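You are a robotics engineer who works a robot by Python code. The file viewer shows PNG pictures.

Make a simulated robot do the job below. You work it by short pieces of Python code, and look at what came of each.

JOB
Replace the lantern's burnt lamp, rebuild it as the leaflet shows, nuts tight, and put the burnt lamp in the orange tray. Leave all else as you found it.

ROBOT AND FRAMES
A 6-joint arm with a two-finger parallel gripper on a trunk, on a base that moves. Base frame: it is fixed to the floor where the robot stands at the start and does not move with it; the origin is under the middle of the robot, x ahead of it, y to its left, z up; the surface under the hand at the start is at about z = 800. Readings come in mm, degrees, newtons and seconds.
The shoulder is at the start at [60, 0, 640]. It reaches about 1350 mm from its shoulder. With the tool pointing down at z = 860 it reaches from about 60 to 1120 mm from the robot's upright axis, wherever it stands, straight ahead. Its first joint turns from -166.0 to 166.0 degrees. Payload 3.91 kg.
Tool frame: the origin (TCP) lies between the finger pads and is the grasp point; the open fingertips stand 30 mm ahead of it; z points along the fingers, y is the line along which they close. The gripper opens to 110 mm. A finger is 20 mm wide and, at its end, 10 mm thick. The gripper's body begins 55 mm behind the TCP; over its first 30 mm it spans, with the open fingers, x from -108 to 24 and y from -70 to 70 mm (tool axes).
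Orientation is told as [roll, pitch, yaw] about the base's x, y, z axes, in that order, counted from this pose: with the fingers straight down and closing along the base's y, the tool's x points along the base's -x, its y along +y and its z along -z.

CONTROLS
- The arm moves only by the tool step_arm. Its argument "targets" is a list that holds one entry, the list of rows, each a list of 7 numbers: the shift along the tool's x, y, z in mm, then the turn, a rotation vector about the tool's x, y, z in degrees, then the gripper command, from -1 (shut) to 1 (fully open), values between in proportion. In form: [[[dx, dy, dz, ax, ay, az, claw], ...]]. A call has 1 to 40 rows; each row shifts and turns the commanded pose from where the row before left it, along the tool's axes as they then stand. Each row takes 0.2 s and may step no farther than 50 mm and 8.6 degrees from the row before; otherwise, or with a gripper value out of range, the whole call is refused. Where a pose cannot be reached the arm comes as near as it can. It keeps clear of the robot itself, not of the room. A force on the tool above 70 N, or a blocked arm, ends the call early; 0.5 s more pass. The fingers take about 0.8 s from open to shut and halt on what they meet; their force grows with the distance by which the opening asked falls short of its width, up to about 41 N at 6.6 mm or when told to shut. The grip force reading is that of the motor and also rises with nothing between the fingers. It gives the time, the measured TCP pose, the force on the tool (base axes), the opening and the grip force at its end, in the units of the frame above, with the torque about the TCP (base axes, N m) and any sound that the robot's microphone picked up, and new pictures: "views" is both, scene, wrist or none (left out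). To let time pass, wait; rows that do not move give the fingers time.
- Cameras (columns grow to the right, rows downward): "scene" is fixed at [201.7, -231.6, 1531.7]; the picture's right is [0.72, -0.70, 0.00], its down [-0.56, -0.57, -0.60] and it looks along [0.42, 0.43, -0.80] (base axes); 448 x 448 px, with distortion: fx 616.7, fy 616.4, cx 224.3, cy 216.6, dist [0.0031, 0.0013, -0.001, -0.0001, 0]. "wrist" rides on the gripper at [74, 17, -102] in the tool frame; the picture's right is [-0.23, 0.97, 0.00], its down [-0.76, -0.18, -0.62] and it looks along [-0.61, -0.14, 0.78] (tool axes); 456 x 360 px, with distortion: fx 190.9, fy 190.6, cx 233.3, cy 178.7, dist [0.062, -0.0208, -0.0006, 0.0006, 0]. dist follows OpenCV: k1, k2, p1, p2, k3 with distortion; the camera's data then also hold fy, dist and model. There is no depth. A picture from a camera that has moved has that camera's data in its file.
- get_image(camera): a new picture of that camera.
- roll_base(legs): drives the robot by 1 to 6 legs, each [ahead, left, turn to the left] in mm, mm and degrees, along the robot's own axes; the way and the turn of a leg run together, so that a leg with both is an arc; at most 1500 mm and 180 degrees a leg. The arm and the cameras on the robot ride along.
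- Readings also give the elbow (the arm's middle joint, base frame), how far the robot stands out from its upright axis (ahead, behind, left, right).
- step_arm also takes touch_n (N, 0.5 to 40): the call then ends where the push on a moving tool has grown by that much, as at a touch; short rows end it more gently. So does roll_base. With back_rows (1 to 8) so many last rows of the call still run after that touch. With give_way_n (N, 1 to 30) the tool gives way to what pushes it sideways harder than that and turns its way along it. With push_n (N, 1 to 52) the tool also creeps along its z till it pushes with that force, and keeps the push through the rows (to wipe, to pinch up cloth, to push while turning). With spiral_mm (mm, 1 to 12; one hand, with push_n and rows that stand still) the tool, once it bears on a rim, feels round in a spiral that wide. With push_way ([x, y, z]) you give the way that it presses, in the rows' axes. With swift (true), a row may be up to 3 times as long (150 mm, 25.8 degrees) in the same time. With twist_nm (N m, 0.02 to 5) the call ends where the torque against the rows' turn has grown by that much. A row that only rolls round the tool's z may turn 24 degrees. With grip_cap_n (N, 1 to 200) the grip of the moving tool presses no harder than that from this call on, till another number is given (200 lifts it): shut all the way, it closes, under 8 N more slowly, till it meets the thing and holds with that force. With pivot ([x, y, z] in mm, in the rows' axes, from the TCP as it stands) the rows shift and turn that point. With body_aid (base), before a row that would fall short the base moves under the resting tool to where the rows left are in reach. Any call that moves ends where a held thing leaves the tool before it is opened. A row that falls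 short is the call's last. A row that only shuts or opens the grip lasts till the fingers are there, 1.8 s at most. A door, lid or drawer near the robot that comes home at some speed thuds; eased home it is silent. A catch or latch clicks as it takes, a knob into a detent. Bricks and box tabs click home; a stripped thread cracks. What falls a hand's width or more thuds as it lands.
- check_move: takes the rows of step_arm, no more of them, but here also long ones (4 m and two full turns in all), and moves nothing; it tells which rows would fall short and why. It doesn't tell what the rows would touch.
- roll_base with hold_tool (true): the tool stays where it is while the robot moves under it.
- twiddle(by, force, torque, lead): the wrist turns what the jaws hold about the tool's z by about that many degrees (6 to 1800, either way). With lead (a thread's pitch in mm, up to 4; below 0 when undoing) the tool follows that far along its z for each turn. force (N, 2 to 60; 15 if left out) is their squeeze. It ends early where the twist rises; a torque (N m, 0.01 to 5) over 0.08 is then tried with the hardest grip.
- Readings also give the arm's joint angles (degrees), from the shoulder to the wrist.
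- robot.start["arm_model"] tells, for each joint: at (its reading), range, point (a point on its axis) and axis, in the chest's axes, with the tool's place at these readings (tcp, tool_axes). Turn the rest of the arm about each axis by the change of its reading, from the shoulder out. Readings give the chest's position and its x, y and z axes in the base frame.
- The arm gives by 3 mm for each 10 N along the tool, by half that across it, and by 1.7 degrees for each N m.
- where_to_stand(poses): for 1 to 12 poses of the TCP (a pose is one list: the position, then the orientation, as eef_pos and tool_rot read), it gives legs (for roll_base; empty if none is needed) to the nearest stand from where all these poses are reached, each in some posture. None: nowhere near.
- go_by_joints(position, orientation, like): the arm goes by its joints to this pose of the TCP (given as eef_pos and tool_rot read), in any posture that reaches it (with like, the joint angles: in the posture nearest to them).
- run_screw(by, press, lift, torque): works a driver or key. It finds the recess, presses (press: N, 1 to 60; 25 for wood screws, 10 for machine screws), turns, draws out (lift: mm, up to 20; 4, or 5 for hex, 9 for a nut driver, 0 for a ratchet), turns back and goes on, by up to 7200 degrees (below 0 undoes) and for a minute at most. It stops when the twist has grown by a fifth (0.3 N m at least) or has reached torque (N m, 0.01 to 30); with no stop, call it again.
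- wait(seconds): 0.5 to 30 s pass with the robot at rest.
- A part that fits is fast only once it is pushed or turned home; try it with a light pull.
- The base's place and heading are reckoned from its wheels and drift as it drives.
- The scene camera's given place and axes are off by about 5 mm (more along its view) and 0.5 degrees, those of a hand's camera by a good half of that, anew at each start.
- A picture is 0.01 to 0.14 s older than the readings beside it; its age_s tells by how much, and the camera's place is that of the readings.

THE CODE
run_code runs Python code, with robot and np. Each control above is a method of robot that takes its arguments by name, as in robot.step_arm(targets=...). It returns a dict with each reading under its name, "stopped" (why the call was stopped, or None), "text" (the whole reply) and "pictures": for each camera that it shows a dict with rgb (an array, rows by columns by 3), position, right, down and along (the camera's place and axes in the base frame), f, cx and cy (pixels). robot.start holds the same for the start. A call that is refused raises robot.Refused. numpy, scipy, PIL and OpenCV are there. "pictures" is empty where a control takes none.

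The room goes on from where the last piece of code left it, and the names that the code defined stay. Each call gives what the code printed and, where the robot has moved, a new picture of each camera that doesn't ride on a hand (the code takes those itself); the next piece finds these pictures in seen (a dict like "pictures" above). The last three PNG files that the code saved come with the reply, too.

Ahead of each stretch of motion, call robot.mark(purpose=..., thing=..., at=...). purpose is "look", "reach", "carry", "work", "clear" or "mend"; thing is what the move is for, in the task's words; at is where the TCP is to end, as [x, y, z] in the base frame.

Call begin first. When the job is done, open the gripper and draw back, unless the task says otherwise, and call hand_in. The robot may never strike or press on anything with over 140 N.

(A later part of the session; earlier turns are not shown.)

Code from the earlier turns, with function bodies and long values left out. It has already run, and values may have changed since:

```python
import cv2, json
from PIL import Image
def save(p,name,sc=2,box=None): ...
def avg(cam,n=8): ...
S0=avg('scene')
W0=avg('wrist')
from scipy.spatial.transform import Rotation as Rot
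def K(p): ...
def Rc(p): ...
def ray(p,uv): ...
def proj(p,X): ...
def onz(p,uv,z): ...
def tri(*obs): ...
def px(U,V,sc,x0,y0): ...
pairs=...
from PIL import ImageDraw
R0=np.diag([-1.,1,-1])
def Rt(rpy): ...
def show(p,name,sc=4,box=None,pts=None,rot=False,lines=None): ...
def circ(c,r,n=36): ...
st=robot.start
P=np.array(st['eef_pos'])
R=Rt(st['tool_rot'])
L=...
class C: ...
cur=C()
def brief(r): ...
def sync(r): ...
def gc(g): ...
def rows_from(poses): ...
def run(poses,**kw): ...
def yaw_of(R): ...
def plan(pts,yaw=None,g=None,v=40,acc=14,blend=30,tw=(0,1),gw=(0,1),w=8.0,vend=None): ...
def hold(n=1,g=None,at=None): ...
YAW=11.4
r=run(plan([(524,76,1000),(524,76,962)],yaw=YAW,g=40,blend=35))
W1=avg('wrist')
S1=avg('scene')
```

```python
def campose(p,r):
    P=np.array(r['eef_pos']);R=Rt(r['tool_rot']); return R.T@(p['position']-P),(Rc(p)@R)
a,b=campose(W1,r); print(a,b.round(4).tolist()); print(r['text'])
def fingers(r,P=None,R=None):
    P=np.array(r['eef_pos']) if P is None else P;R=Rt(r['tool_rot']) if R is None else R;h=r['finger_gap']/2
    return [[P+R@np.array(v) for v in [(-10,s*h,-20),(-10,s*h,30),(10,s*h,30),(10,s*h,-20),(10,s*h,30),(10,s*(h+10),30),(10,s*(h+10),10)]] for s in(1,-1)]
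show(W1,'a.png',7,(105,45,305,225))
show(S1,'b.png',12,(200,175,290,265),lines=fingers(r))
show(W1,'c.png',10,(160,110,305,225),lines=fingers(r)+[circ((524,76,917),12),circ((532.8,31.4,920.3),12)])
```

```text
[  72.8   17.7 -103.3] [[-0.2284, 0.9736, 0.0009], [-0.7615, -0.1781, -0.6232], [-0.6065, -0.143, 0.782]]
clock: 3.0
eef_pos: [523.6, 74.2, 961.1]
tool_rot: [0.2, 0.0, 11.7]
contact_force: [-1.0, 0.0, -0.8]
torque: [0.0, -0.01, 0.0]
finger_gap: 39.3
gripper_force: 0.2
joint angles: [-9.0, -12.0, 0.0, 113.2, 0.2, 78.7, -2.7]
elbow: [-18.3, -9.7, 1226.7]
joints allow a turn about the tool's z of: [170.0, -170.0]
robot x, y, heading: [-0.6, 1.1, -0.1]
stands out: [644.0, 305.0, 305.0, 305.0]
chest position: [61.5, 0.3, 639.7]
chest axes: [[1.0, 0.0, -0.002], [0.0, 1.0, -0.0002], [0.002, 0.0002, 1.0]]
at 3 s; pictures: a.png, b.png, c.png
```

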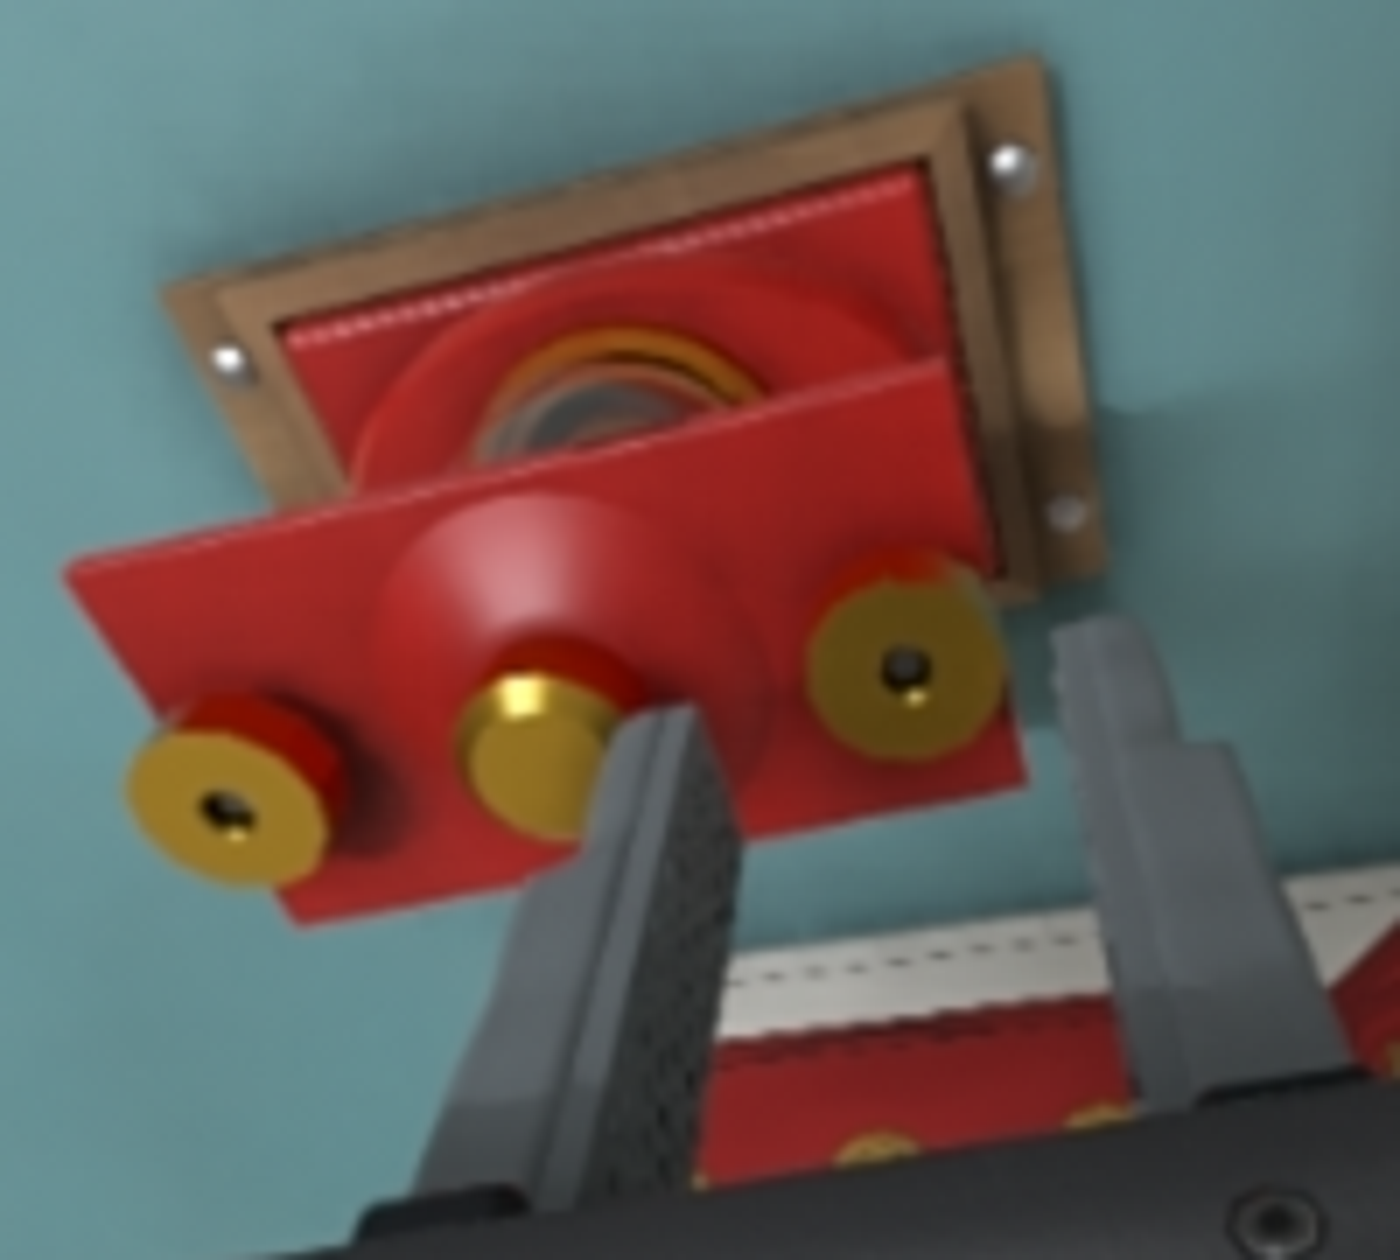

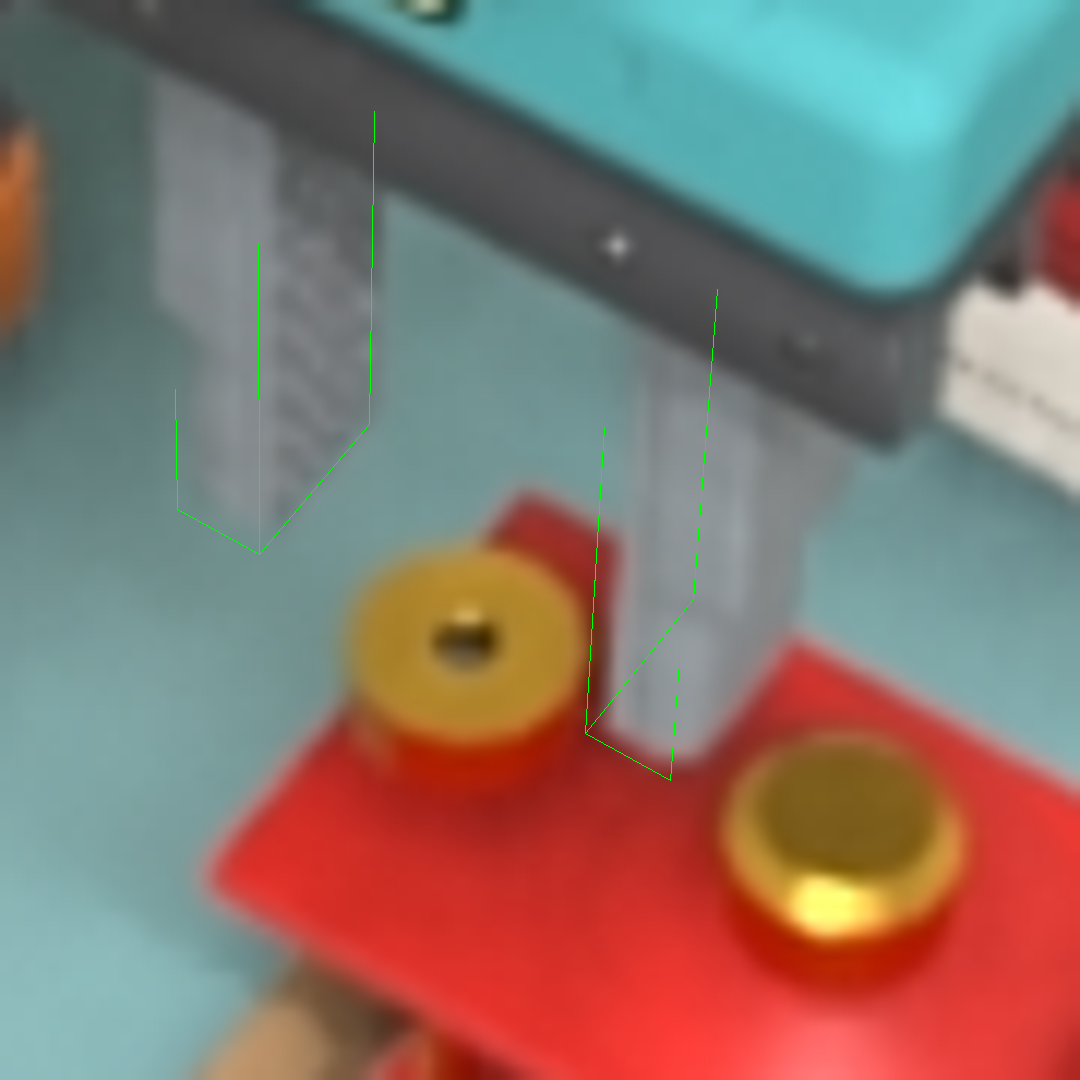

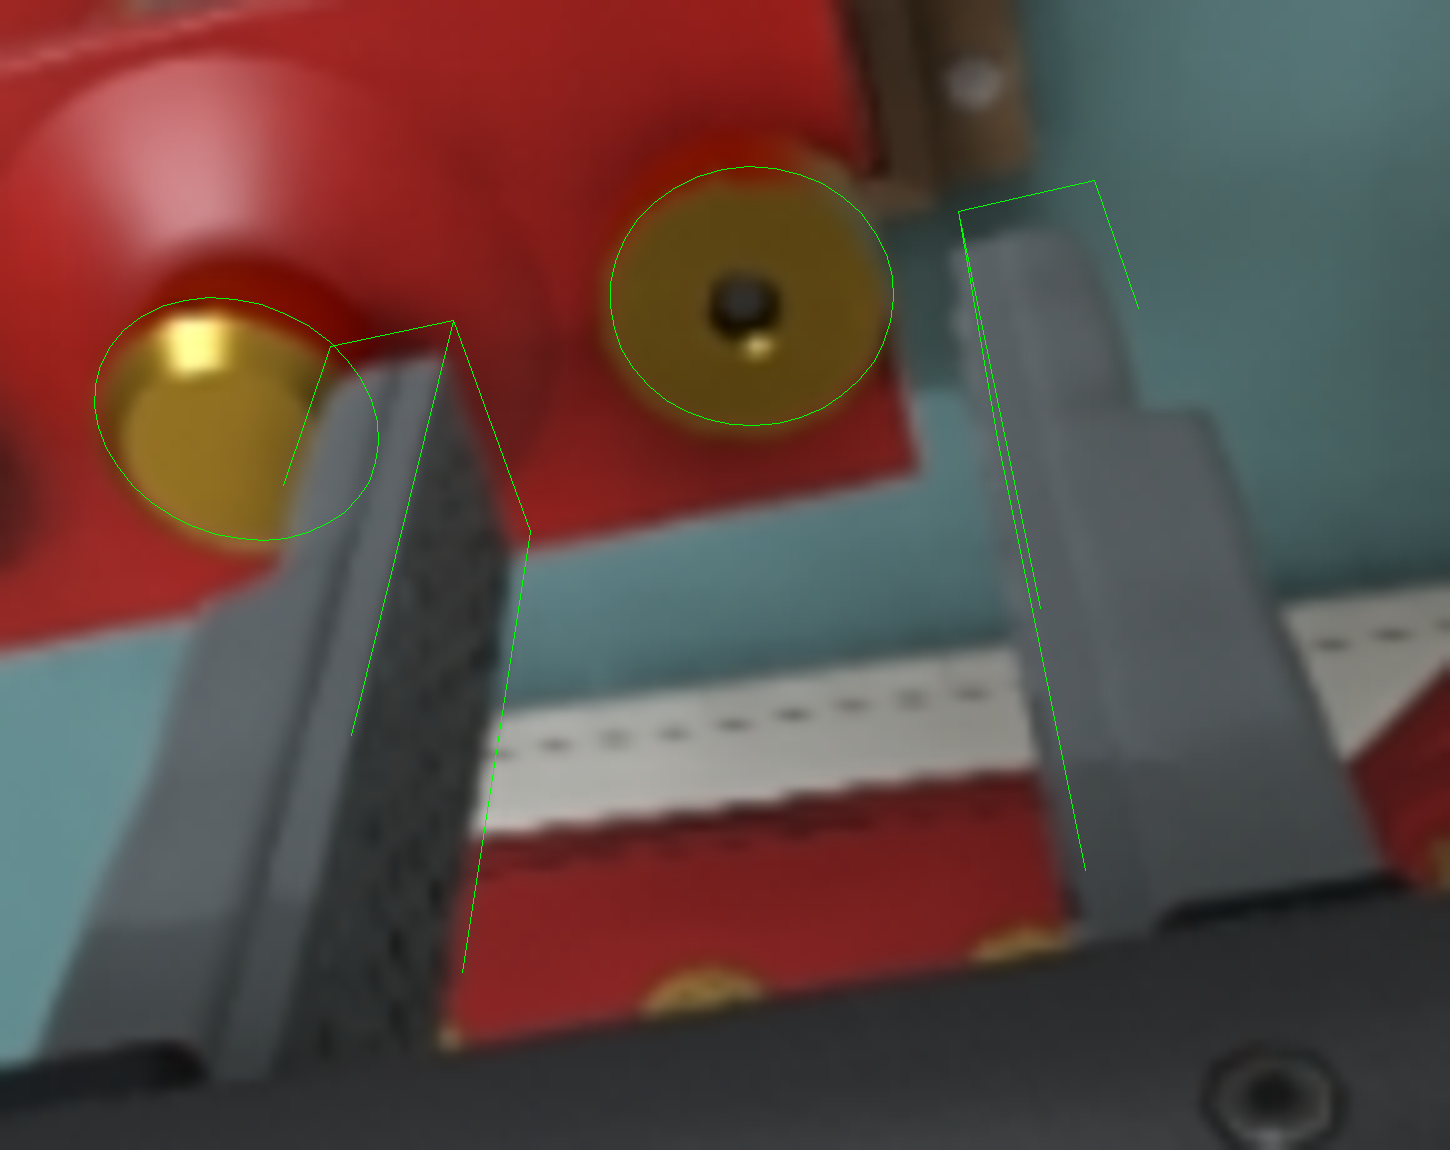

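```python
from scipy.optimize import least_squares
def orth(M):
    U,_,V=np.linalg.svd(M); return U@V
Mp=np.array([73.3,17.1,-102.7]); MR=orth((campose(W0,st)[1]+campose(W1,r)[1])/2)
def toolpose(p):
    R=orth(Rc(p)).T@MR; return np.array(p['position'])-R@Mp,R
def rpy(R): return Rot.from_matrix(R@R0).as_euler('xyz',degrees=True)
for p in (W0,W1): P,R=toolpose(p); print(P,rpy(R).round(2).tolist())
cal=np.zeros(12)
def fixw(p,c=None):
    c=cal if c is None else c
    P,R=toolpose(p); q=dict(p); q['position']=P+R@(Mp+c[:3]); A=Rot.from_rotvec(c[3:6],degrees=True).as_matrix()@MR@R.T
    q['right'],q['down'],q['along']=A; return q
def fixs(p,c=None):
    c=cal if c is None else c
    q=dict(p); q['position']=p['position']+c[6:9]; A=Rot.from_rotvec(c[9:12],degrees=True).as_matrix()@orth(Rc(p))
    q['right'],q['down'],q['along']=A; return q
def fx(p,c=None): return fixs(p,c) if p['f']>400 else fixw(p,c)
OBS=[]
for k,(a,b) in pairs.items():
    s=.25 if k.startswith('nut') else .6
    if k[0] in 'wr': continue
    OBS+= [(k,S0,px(*a,7,190,200),s),(k,W0,px(*b,6,0,60),s)]
for k,a in {'nutL':(906,670),'nutR':(228,810),'pFL':(1028,785),'pNL':(941,357),'pFR':(298,928),'pNR':(62,568),'sNL':(1013,167),'sNR':(233,364)}.items():
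    OBS.append((k,W1,px(*a,7,105,45),.25 if k.startswith('nut') else .6))
FOB=[(W1,W1,(1,-19.8),px(440,354,10,160,110)),(W1,W1,(-1,-19.8),px(512,548,10,160,110)),(W1,W1,(1,19.8),px(950,248,10,160,110)),
(W0,W0,(1,-55),px(329,247,4.5,90,100)),(W0,W0,(-1,-55),px(374,322,4.5,90,100)),(W0,W0,(1,55),px(961,108,4.5,90,100)),(W0,W0,(-1,55),px(960,210,4.5,90,100)),
(S1,W1,(1,19.8),px(275,530,12,200,175)),(S1,W1,(-1,19.8),px(380,420,12,200,175)),(S1,W1,(1,-19.8),px(605,718,12,200,175))]
def bundle():
    global cal
    names=sorted({o[0] for o in OBS})
    X0=[tri(*[(o[1],o[2]) for o in OBS if o[0]==n])[0] for n in names]
    def res(x):
        c=x[:12];w,dg=x[12:14];X=x[14:].reshape(-1,3)
        out=[c/np.array([2]*3+[.25]*3+[5]*3+[.4]*3),[(w-9)/2,dg/.7]]
        for n,p,uv,s in OBS: out.append((proj(fx(p,c),X[names.index(n)])[0]-uv)/s)
        for p,pw,(sx,y),uv in FOB:
            P,R=toolpose(pw); out.append((proj(fx(p,c),P+R@np.array([sx*w,y+np.sign(y)*dg,30]))[0]-uv)/.6)
        return np.concatenate(out)
    s=least_squares(res,np.r_[np.zeros(12),9,0,np.ravel(X0)],loss='soft_l1'); cal=s.x[:12]
    sd=np.sqrt(np.diag(np.linalg.inv(s.jac.T@s.jac)))
    print('cal',cal.round(2).tolist(),s.x[12:14],'rms',np.sqrt(np.mean(s.fun**2)))
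    for i,n in enumerate(names): print(n,s.x[14+3*i:17+3*i],sd[14+3*i:17+3*i])
    return dict(zip(names,s.x[14:].reshape(-1,3))),s
PT,s_=bundle(); print(s_.fun[-20:])
```

```text
[ 517.4  240.  1053.7] [0.04, 0.01, -0.01]
[524.   74.7 961.8] [0.16, -0.01, 11.61]
cal [2.47, 1.56, -0.92, 0.25, -0.15, 0.03, 0.49, 1.09, 0.92, 0.15, 0.08, 0.31] [9.3 0.2] rms 0.4790025244227553
knob [532.   32.2 920.1] [0.8 0.7 1.3]
nutL [523.2  76.8 916.8] [0.6 0.3 0.9]
nutR [541.7 -12.5 916.1] [0.7 0.5 1.1]
pFL [550.2  94.3 900.3] [0.9 0.6 1.4]
pFR [572.9 -17.9 901.3] [1.  0.7 1.5]
pNL [491.8  81.7 900.3] [0.7 0.5 1.3]
pNR [515.6 -30.1 900.4] [0.8 0.8 1.4]
sNL [487.9  96.5 808. ] [0.9 0.7 2.1]
sNR [516.8 -44.9 806.3] [0.9 0.9 2.2]
[ 0.9  0.3  0.7 -0.4  0.1  0.2 -0.7 -1.4 -1.   0.8 -0.3  0.5 -0.  -0.3
 -0.1  0.5 -0.4 -0.7  0.  -0. ]
at 3 s; pictures: none, as the robot has not moved
```

```python
def tp():
    p=robot.get_image(camera='wrist')['pictures']['wrist']; P,R=toolpose(p)
    print('   true',P.round(2).tolist(),rpy(R).round(2).tolist(),'cmd',cur.p.round(2).tolist(),rpy(cur.R).round(2).tolist()); return P,R
cur.p=np.array([524.3,75.4,962.0]); cur.R=Rt([0.05,0,11.5])
r=run(plan([(523.2,76.8,936.5)],g=34,v=10,acc=6),touch_n=6)
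tp()
W2=avg('wrist');S2=avg('scene')
P,R=toolpose(W2)
show(fx(W2),'a.png',10,(170,115,300,225),lines=[circ(PT['nutL'],12.3),[P+R@np.array([0,-17,P[2]-916.7]),P+R@np.array([0,17,P[2]-916.7])],[P+R@np.array([-9,0,P[2]-916.7]),P+R@np.array([9,0,P[2]-916.7])]])
show(fx(S2),'b.png',10,(200,185,290,275))
```

```text
t 4.8 pos [523.3, 76.9, 937.9] rot [0.2, 0.1, 11.7] F [-0.4, 0.1, 0.3] T [0.04, -0.01, -0.02] gap 33.3 gf 0.0 j6 -2.3 stopped None
   > joints allow a turn about the tool's z of: [170.0, -170.0]
   true [524.77, 77.08, 937.72] [0.17, 0.18, 11.64] cmd [523.2, 76.8, 936.5] [0.05, -0.0, 11.5]
at 5 s; pictures: scene, a.png, b.png
```

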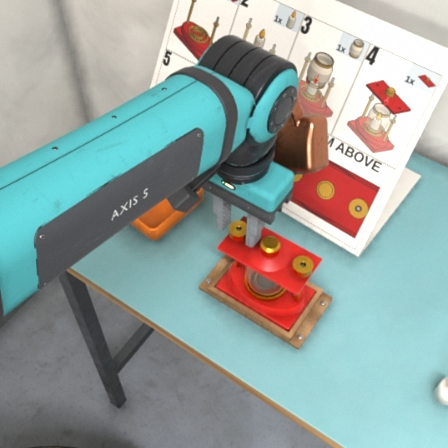

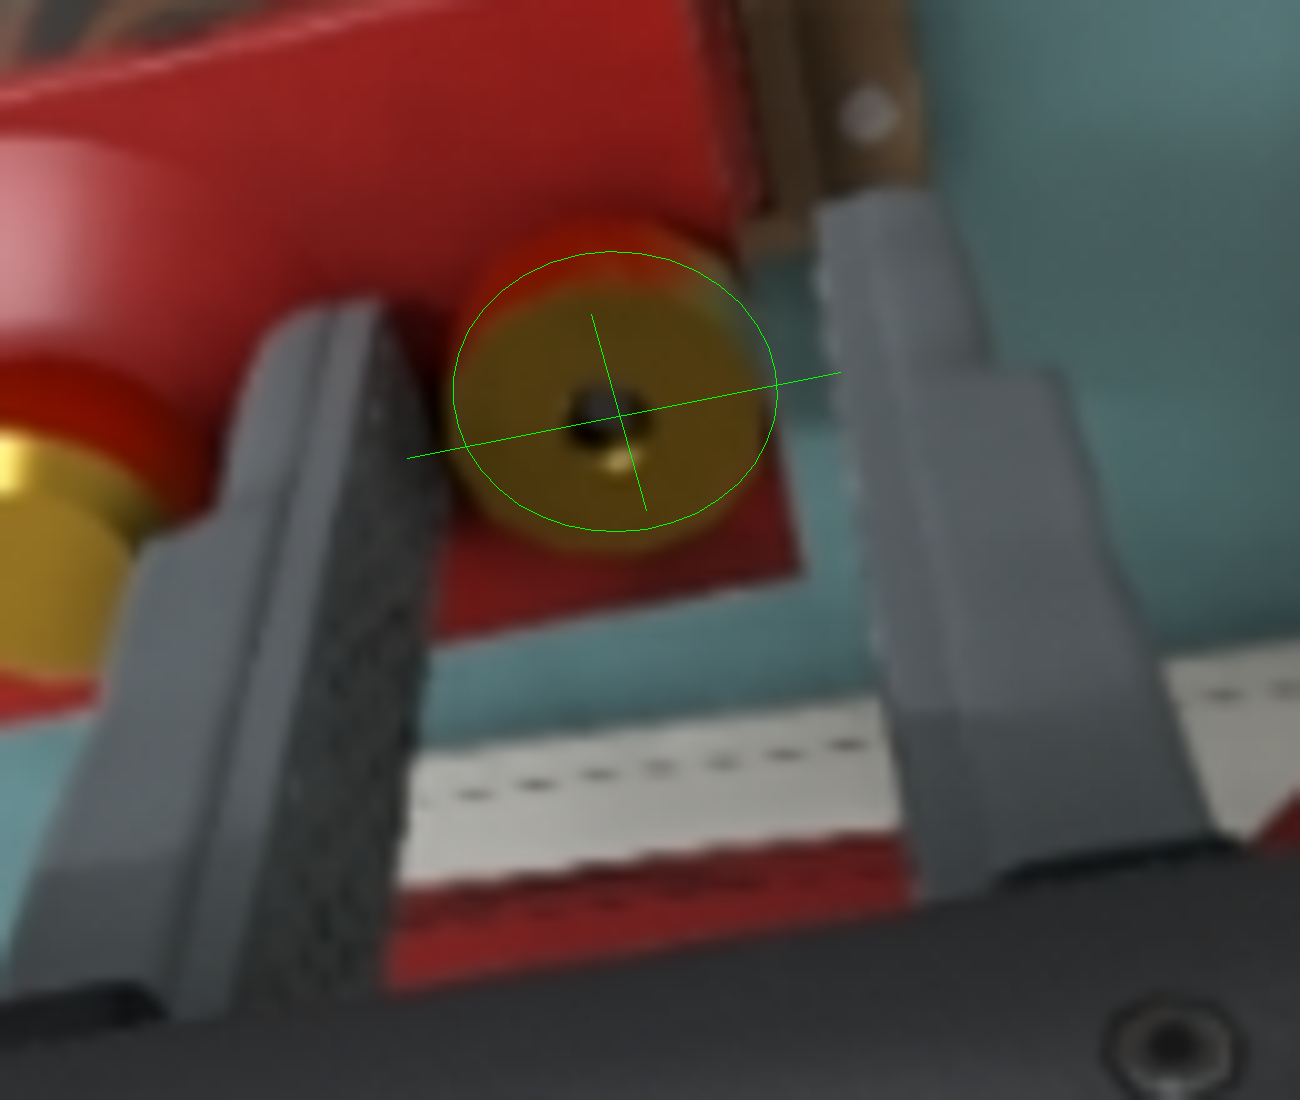

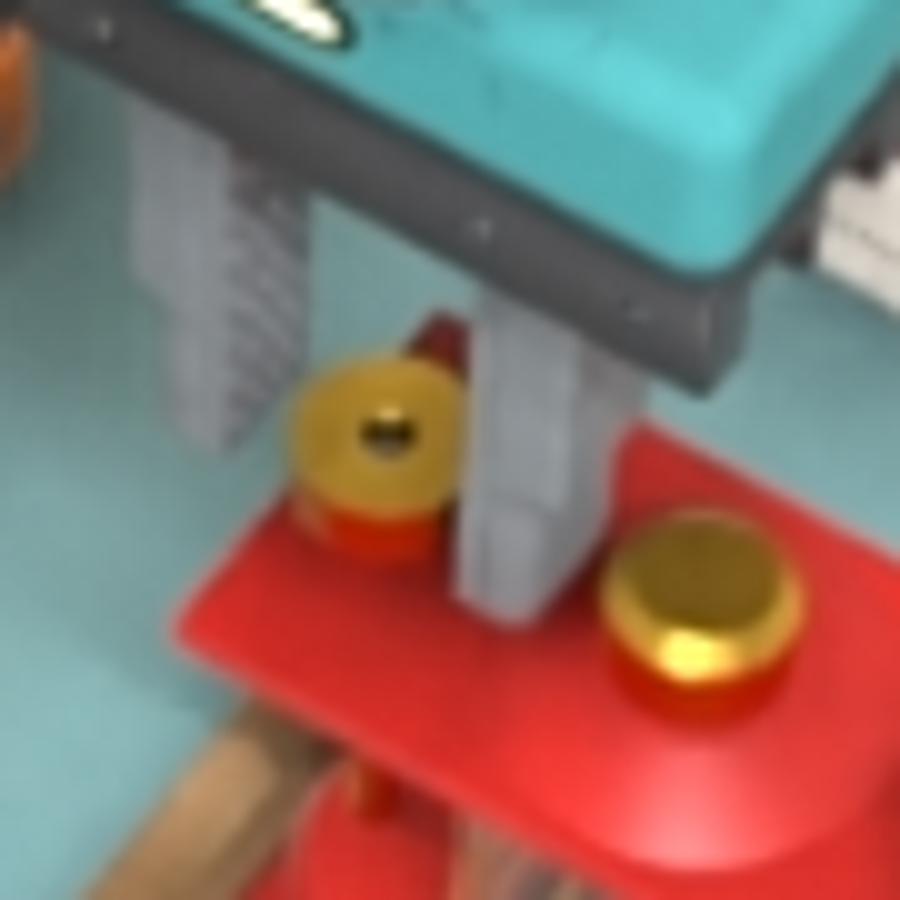

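```python
q=cur.p+np.array([0.1,-0.6,-1.0])
r=run([(q,cur.R,26),(q,cur.R,20),(q,cur.R,20),(q,cur.R,20)])
tp()
W3=avg('wrist');S3=avg('scene')
def cross(p,zt,h=12):
    P,R=toolpose(p); return [[P+R@np.array([0,-h,zt]),P+R@np.array([0,h,zt])],[P+R@np.array([-h,0,zt]),P+R@np.array([h,0,zt])],[P+R@np.array([h*np.cos(t),h*np.sin(t),zt]) for t in np.linspace(0,6.2832,40)]]
show(fx(W3),'a.png',10,(170,115,300,225),lines=cross(W3,20))
```

```text
t 5.6 pos [523.9, 77.4, 937.1] rot [-0.1, -0.1, 11.7] F [0.6, -1.4, 2.8] T [-0.05, 0.03, 0.04] gap 23.2 gf 19.9 j6 -2.2 stopped None
   > mean force: [1.0, -0.24, 3.17]
   > joints allow a turn about the tool's z of: [170.0, -170.0]
   true [523.66, 77.42, 937.16] [-0.09, -0.11, 11.64] cmd [523.3, 76.2, 935.5] [0.05, -0.0, 11.5]
at 6 s; pictures: scene, a.png
```

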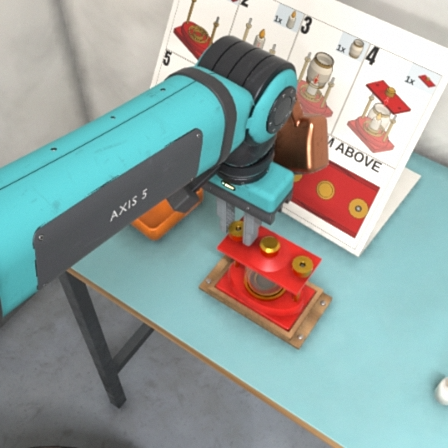

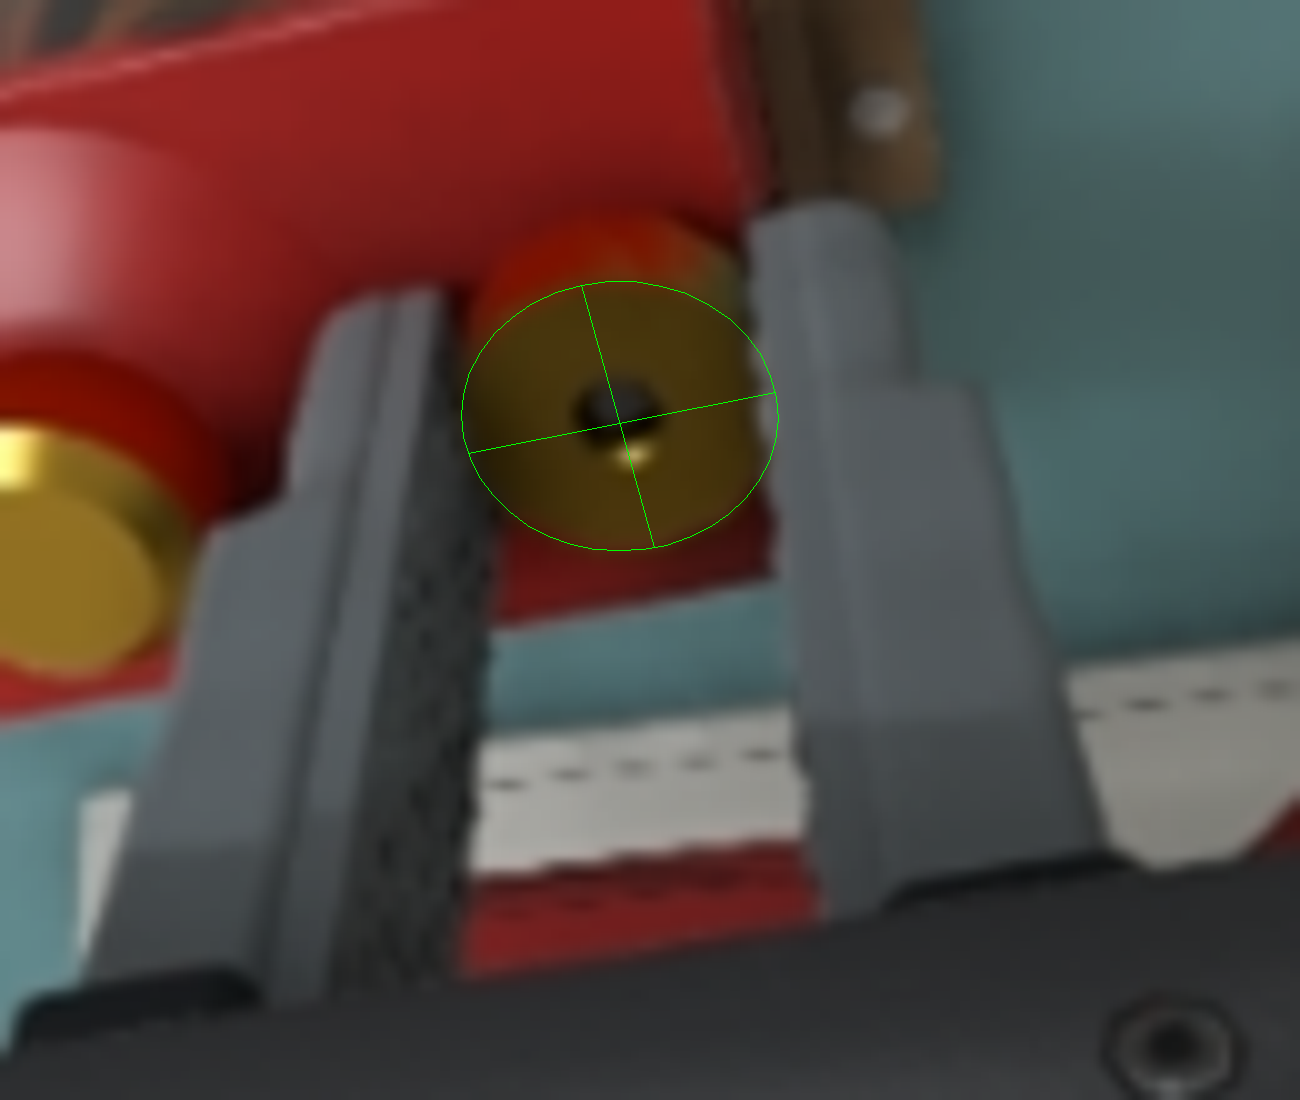

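```python
robot.mark(purpose='work',thing='left nut',at=[523.6,77.2,947])
r=robot.twiddle(by=-720,force=25,torque=0.8,lead=-1.5); brief(r); tp()
W4=avg('wrist');S4=avg('scene')
show(fx(W4),'a.png',10,(170,115,300,225),lines=cross(W4,20))
show(fx(S4),'b.png',7,(190,190,345,345),lines=[circ(PT['nutL'],12)])
```

```text
t 39.4 pos [523.1, 75.7, 941.1] rot [-0.3, -0.3, 11.7] F [0.4, -0.6, 0.5] T [0.0, 0.0, 0.0] gap 37.5 gf 0.1 j6 -2.3 stopped None
   > mean force: [-0.25, -0.37, -1.24]
   > fingers rolled: -720.0
   > strokes: 6
   true [523.11, 75.58, 941.02] [-0.05, -0.32, 11.65] cmd [523.3, 76.2, 935.5] [0.05, -0.0, 11.5]
at 39 s; pictures: scene, a.png, b.png
```

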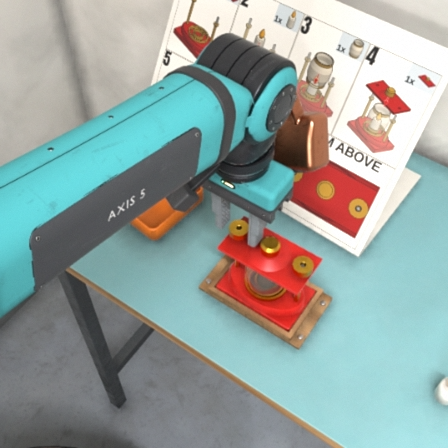

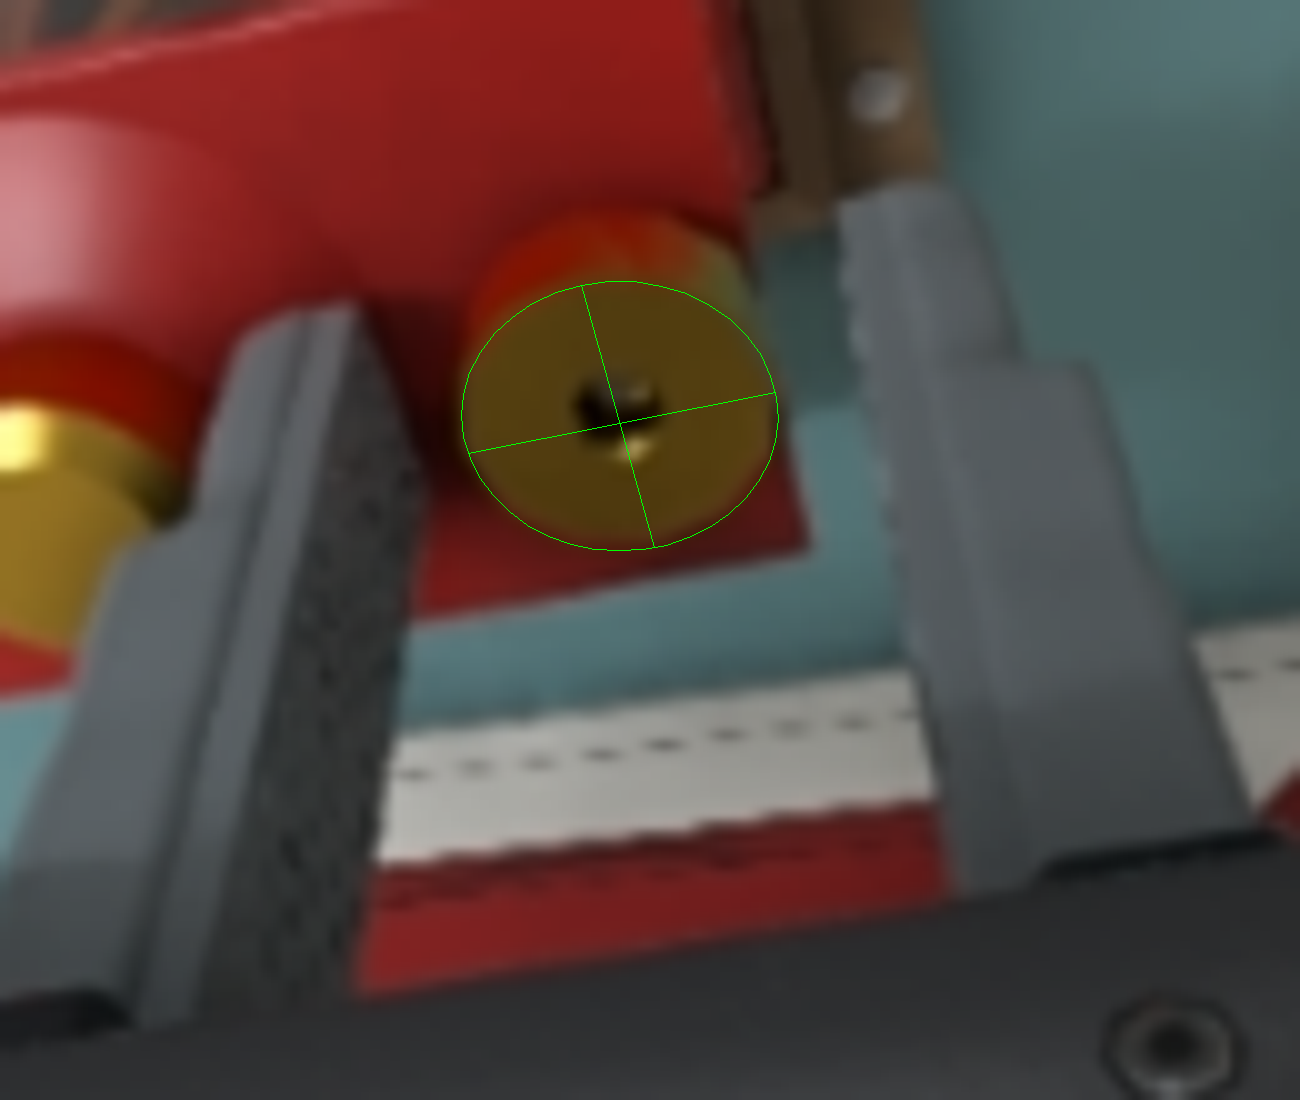

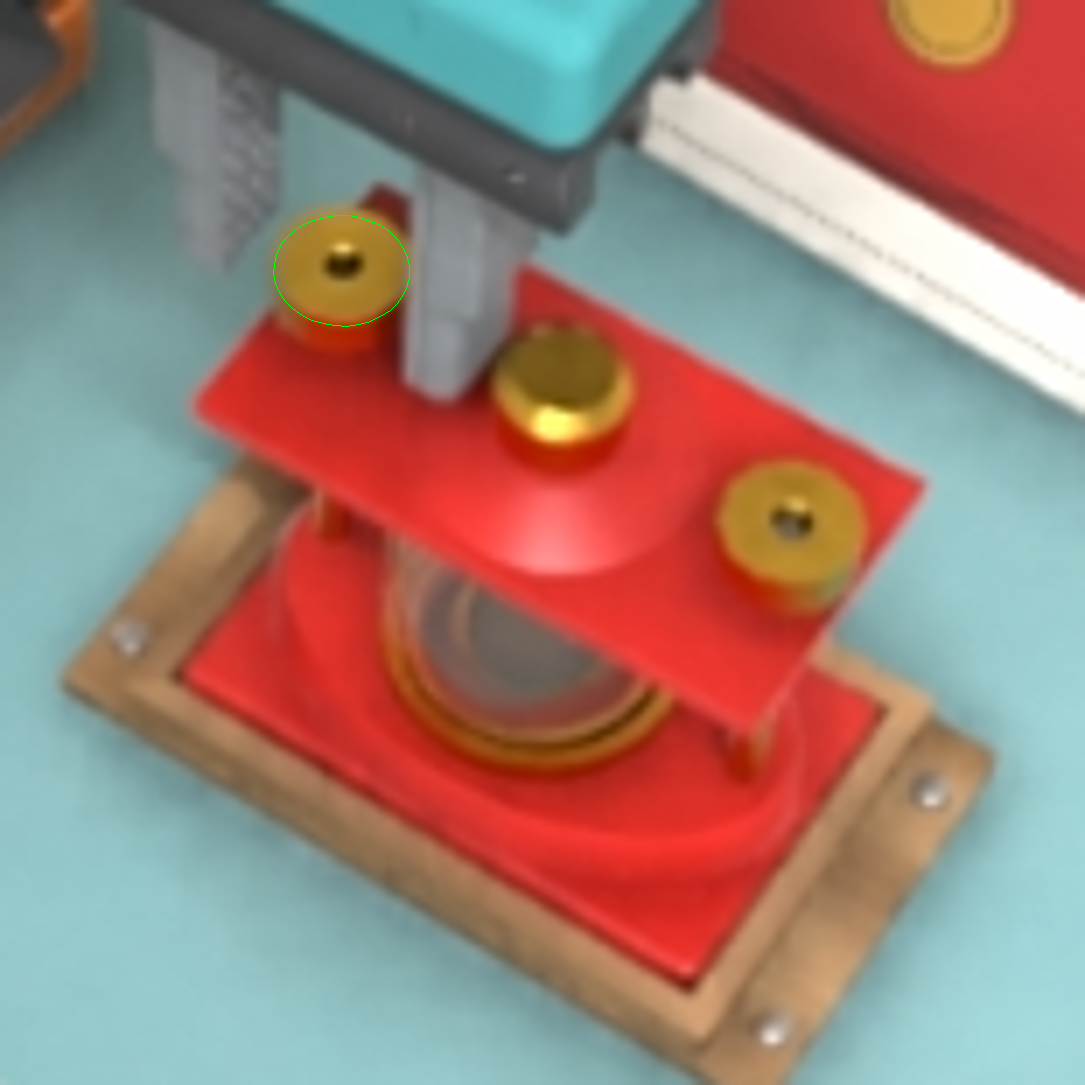

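```python
r=robot.twiddle(by=-1800,force=20,torque=0.8,lead=-0.9); brief(r); tp()
W5=avg('wrist');S5=avg('scene')
show(fx(W5),'a.png',10,(170,115,300,225),lines=cross(W5,20))
show(fx(S5),'b.png',7,(190,190,345,345),lines=[circ(PT['nutL'],12)])
```

```text
t 81.8 pos [522.3, 75.3, 947.2] rot [-0.3, 0.4, 161.9] F [-1.3, -0.2, 0.4] T [-0.01, 0.03, 0.02] gap 23.5 gf 19.5 j6 -152.6 stopped it has come off its thread and is still held
   > fingers rolled: -870.0
   > strokes: 6
   > stopped: it has come off its thread and is still held
   true [523.43, 76.13, 947.93] [-0.22, 0.43, 161.84] cmd [523.3, 76.2, 935.5] [0.05, -0.0, 11.5]
at 82 s; pictures: scene, a.png, b.png
```

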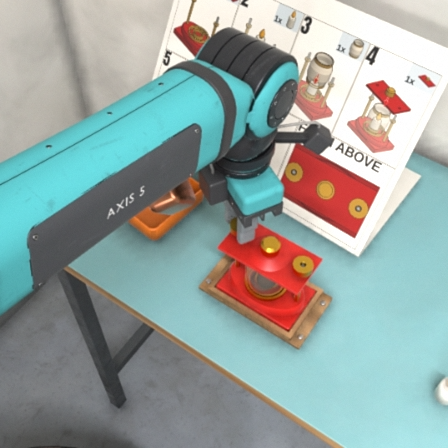

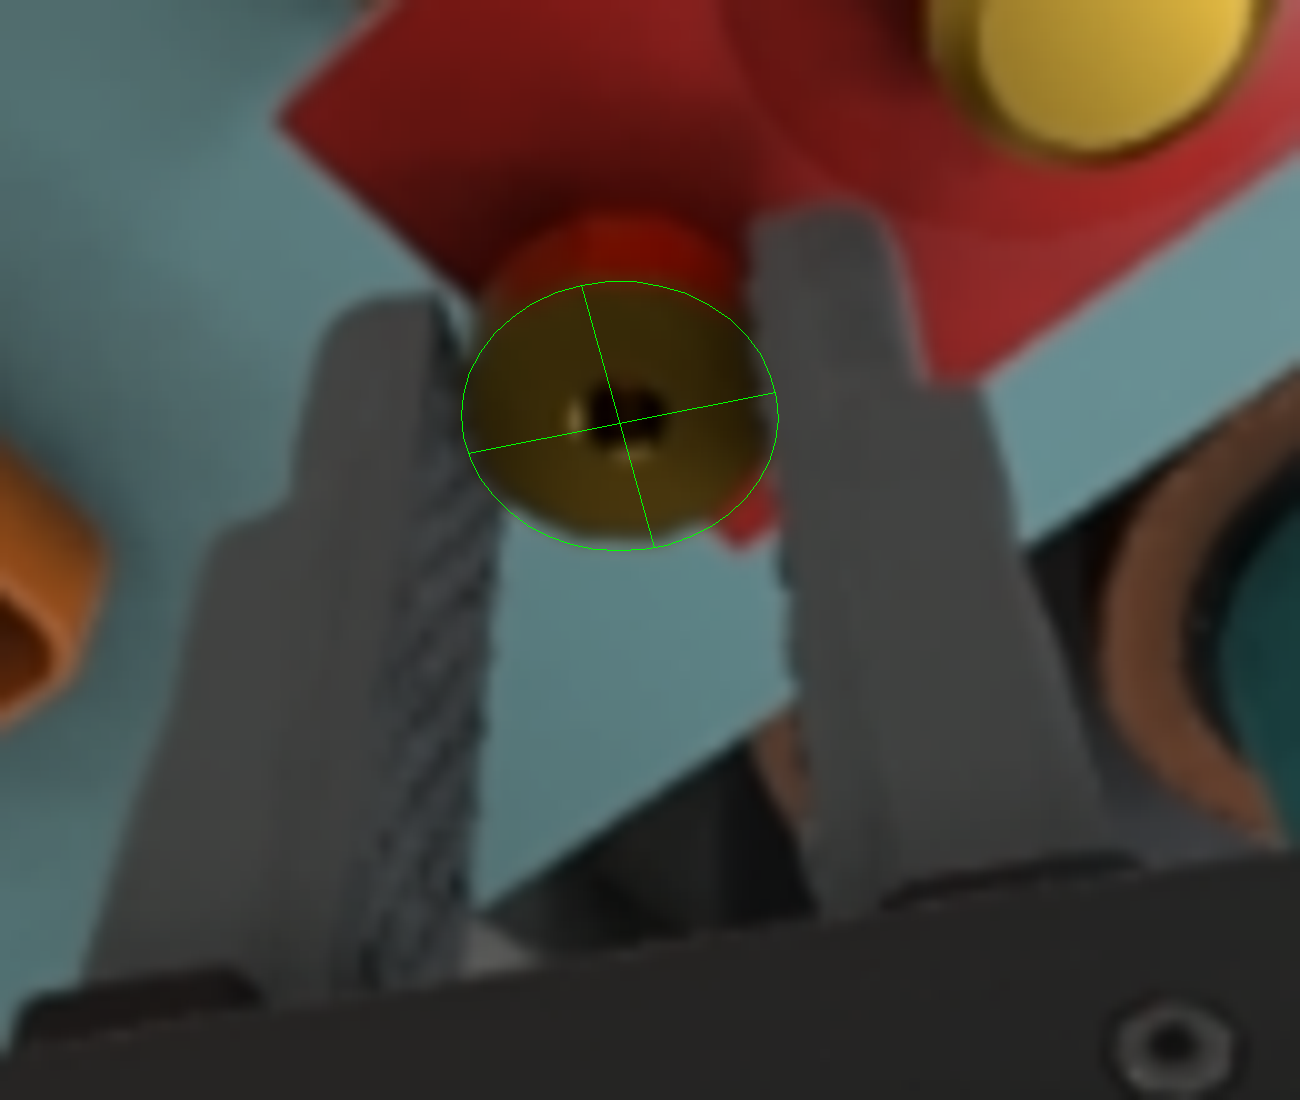

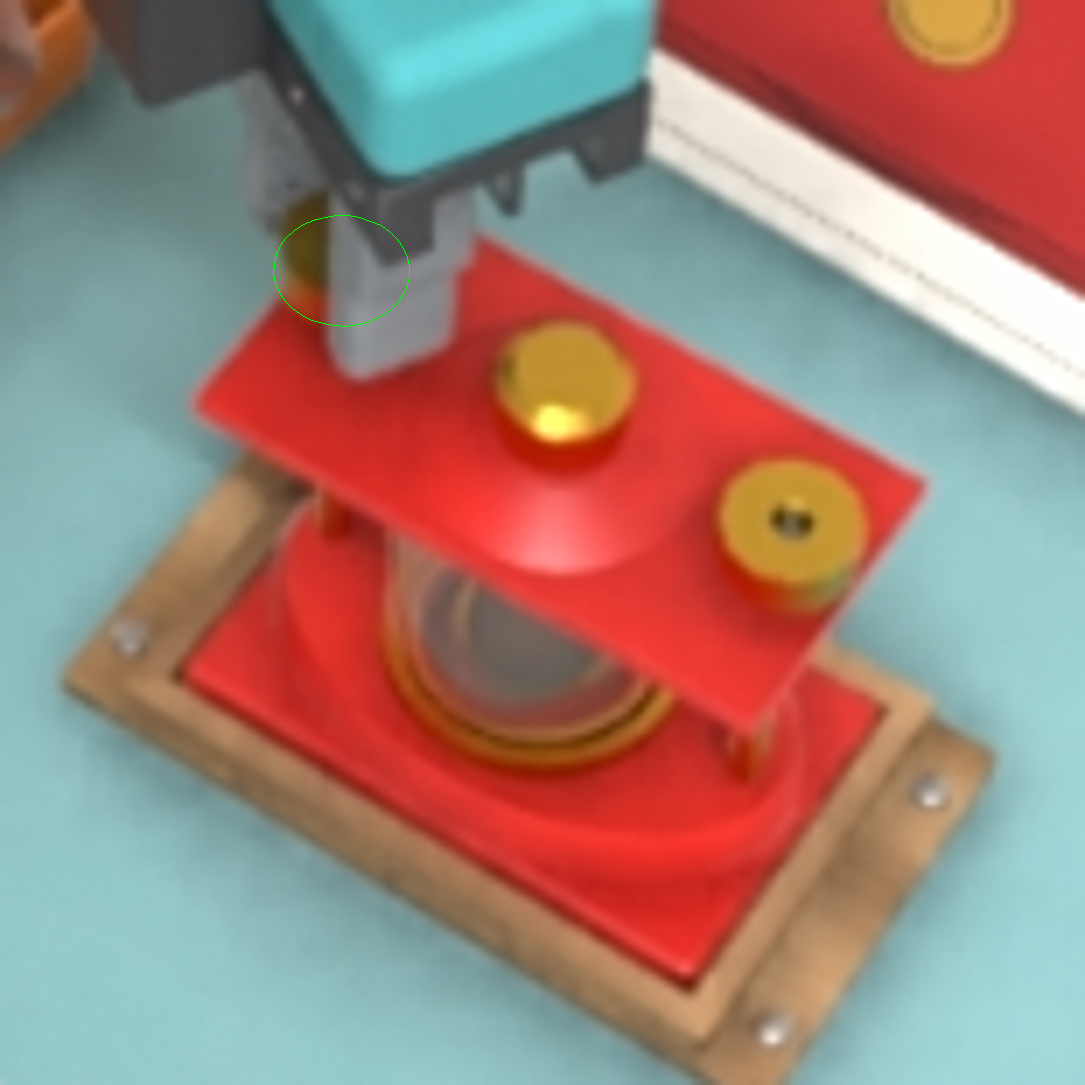

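```python
C0=np.array([532.5,32.0]); U=np.array([np.cos(np.radians(YAW)),np.sin(np.radians(YAW))]); V=np.array([-U[1],U[0]])
def uv(u,v,z): return np.r_[C0+u*U+v*V,z]
cur.p=np.array([523.1,75.9,947.4]); cur.R=Rt([-0.1,0.2,161.7]); cur.g=0
NL=uv(-60,135,834)
robot.mark(purpose='carry',thing='left nut',at=NL.round(1).tolist())
ps=plan([(523.1,75.9,978),(NL[0],NL[1],965),(NL[0],NL[1],843)],yaw=86,blend=[14,45],tw=(.07,.92),v=35,acc=9)
print(len(ps)); r=run(ps,grip_cap_n=20); tp()
r=run(plan([(NL[0],NL[1],829)],v=2,acc=3),touch_n=3); tp()
W6=avg('wrist')
show(fx(W6),'a.png',10,(170,115,300,225),lines=cross(W6,21)+cross(W6,34)[2:])
show(W6,'b.png',2.5)
```

```text
14
t 85.1 pos [445.2, 152.6, 843.3] rot [-0.3, -0.2, 86.3] F [-0.1, 1.0, -0.4] T [0.0, -0.01, 0.01] gap 23.5 gf 19.3 j6 -64.6 stopped None
   > joints allow a turn about the tool's z of: [230.0, -100.0]
   true [445.72, 151.36, 843.2] [-0.39, -0.22, 86.21] cmd [447.0, 152.48, 843.0] [0.0, 0.0, 86.0]
t 87.0 pos [445.5, 151.9, 833.9] rot [-0.3, -0.2, 86.3] F [0.1, 0.9, 0.8] T [0.02, 0.01, 0.02] gap 23.5 gf 19.8 j6 -64.7 stopped stopped in row 7: the force on the tool changed by as much as was asked; the commanded pose now lies on the row's line, as far along as the tool got
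   > joints allow a turn about the tool's z of: [230.0, -100.0]
   > stopped in row 7: the force on the tool changed by as much as was asked; the commanded pose now lies on the row's line, as far along as the tool got
   true [448.26, 152.3, 835.62] [-0.41, -0.15, 86.13] cmd [445.5, 151.9, 833.9] [-0.3, -0.2, 86.3]
at 87 s; pictures: scene, a.png, b.png
```

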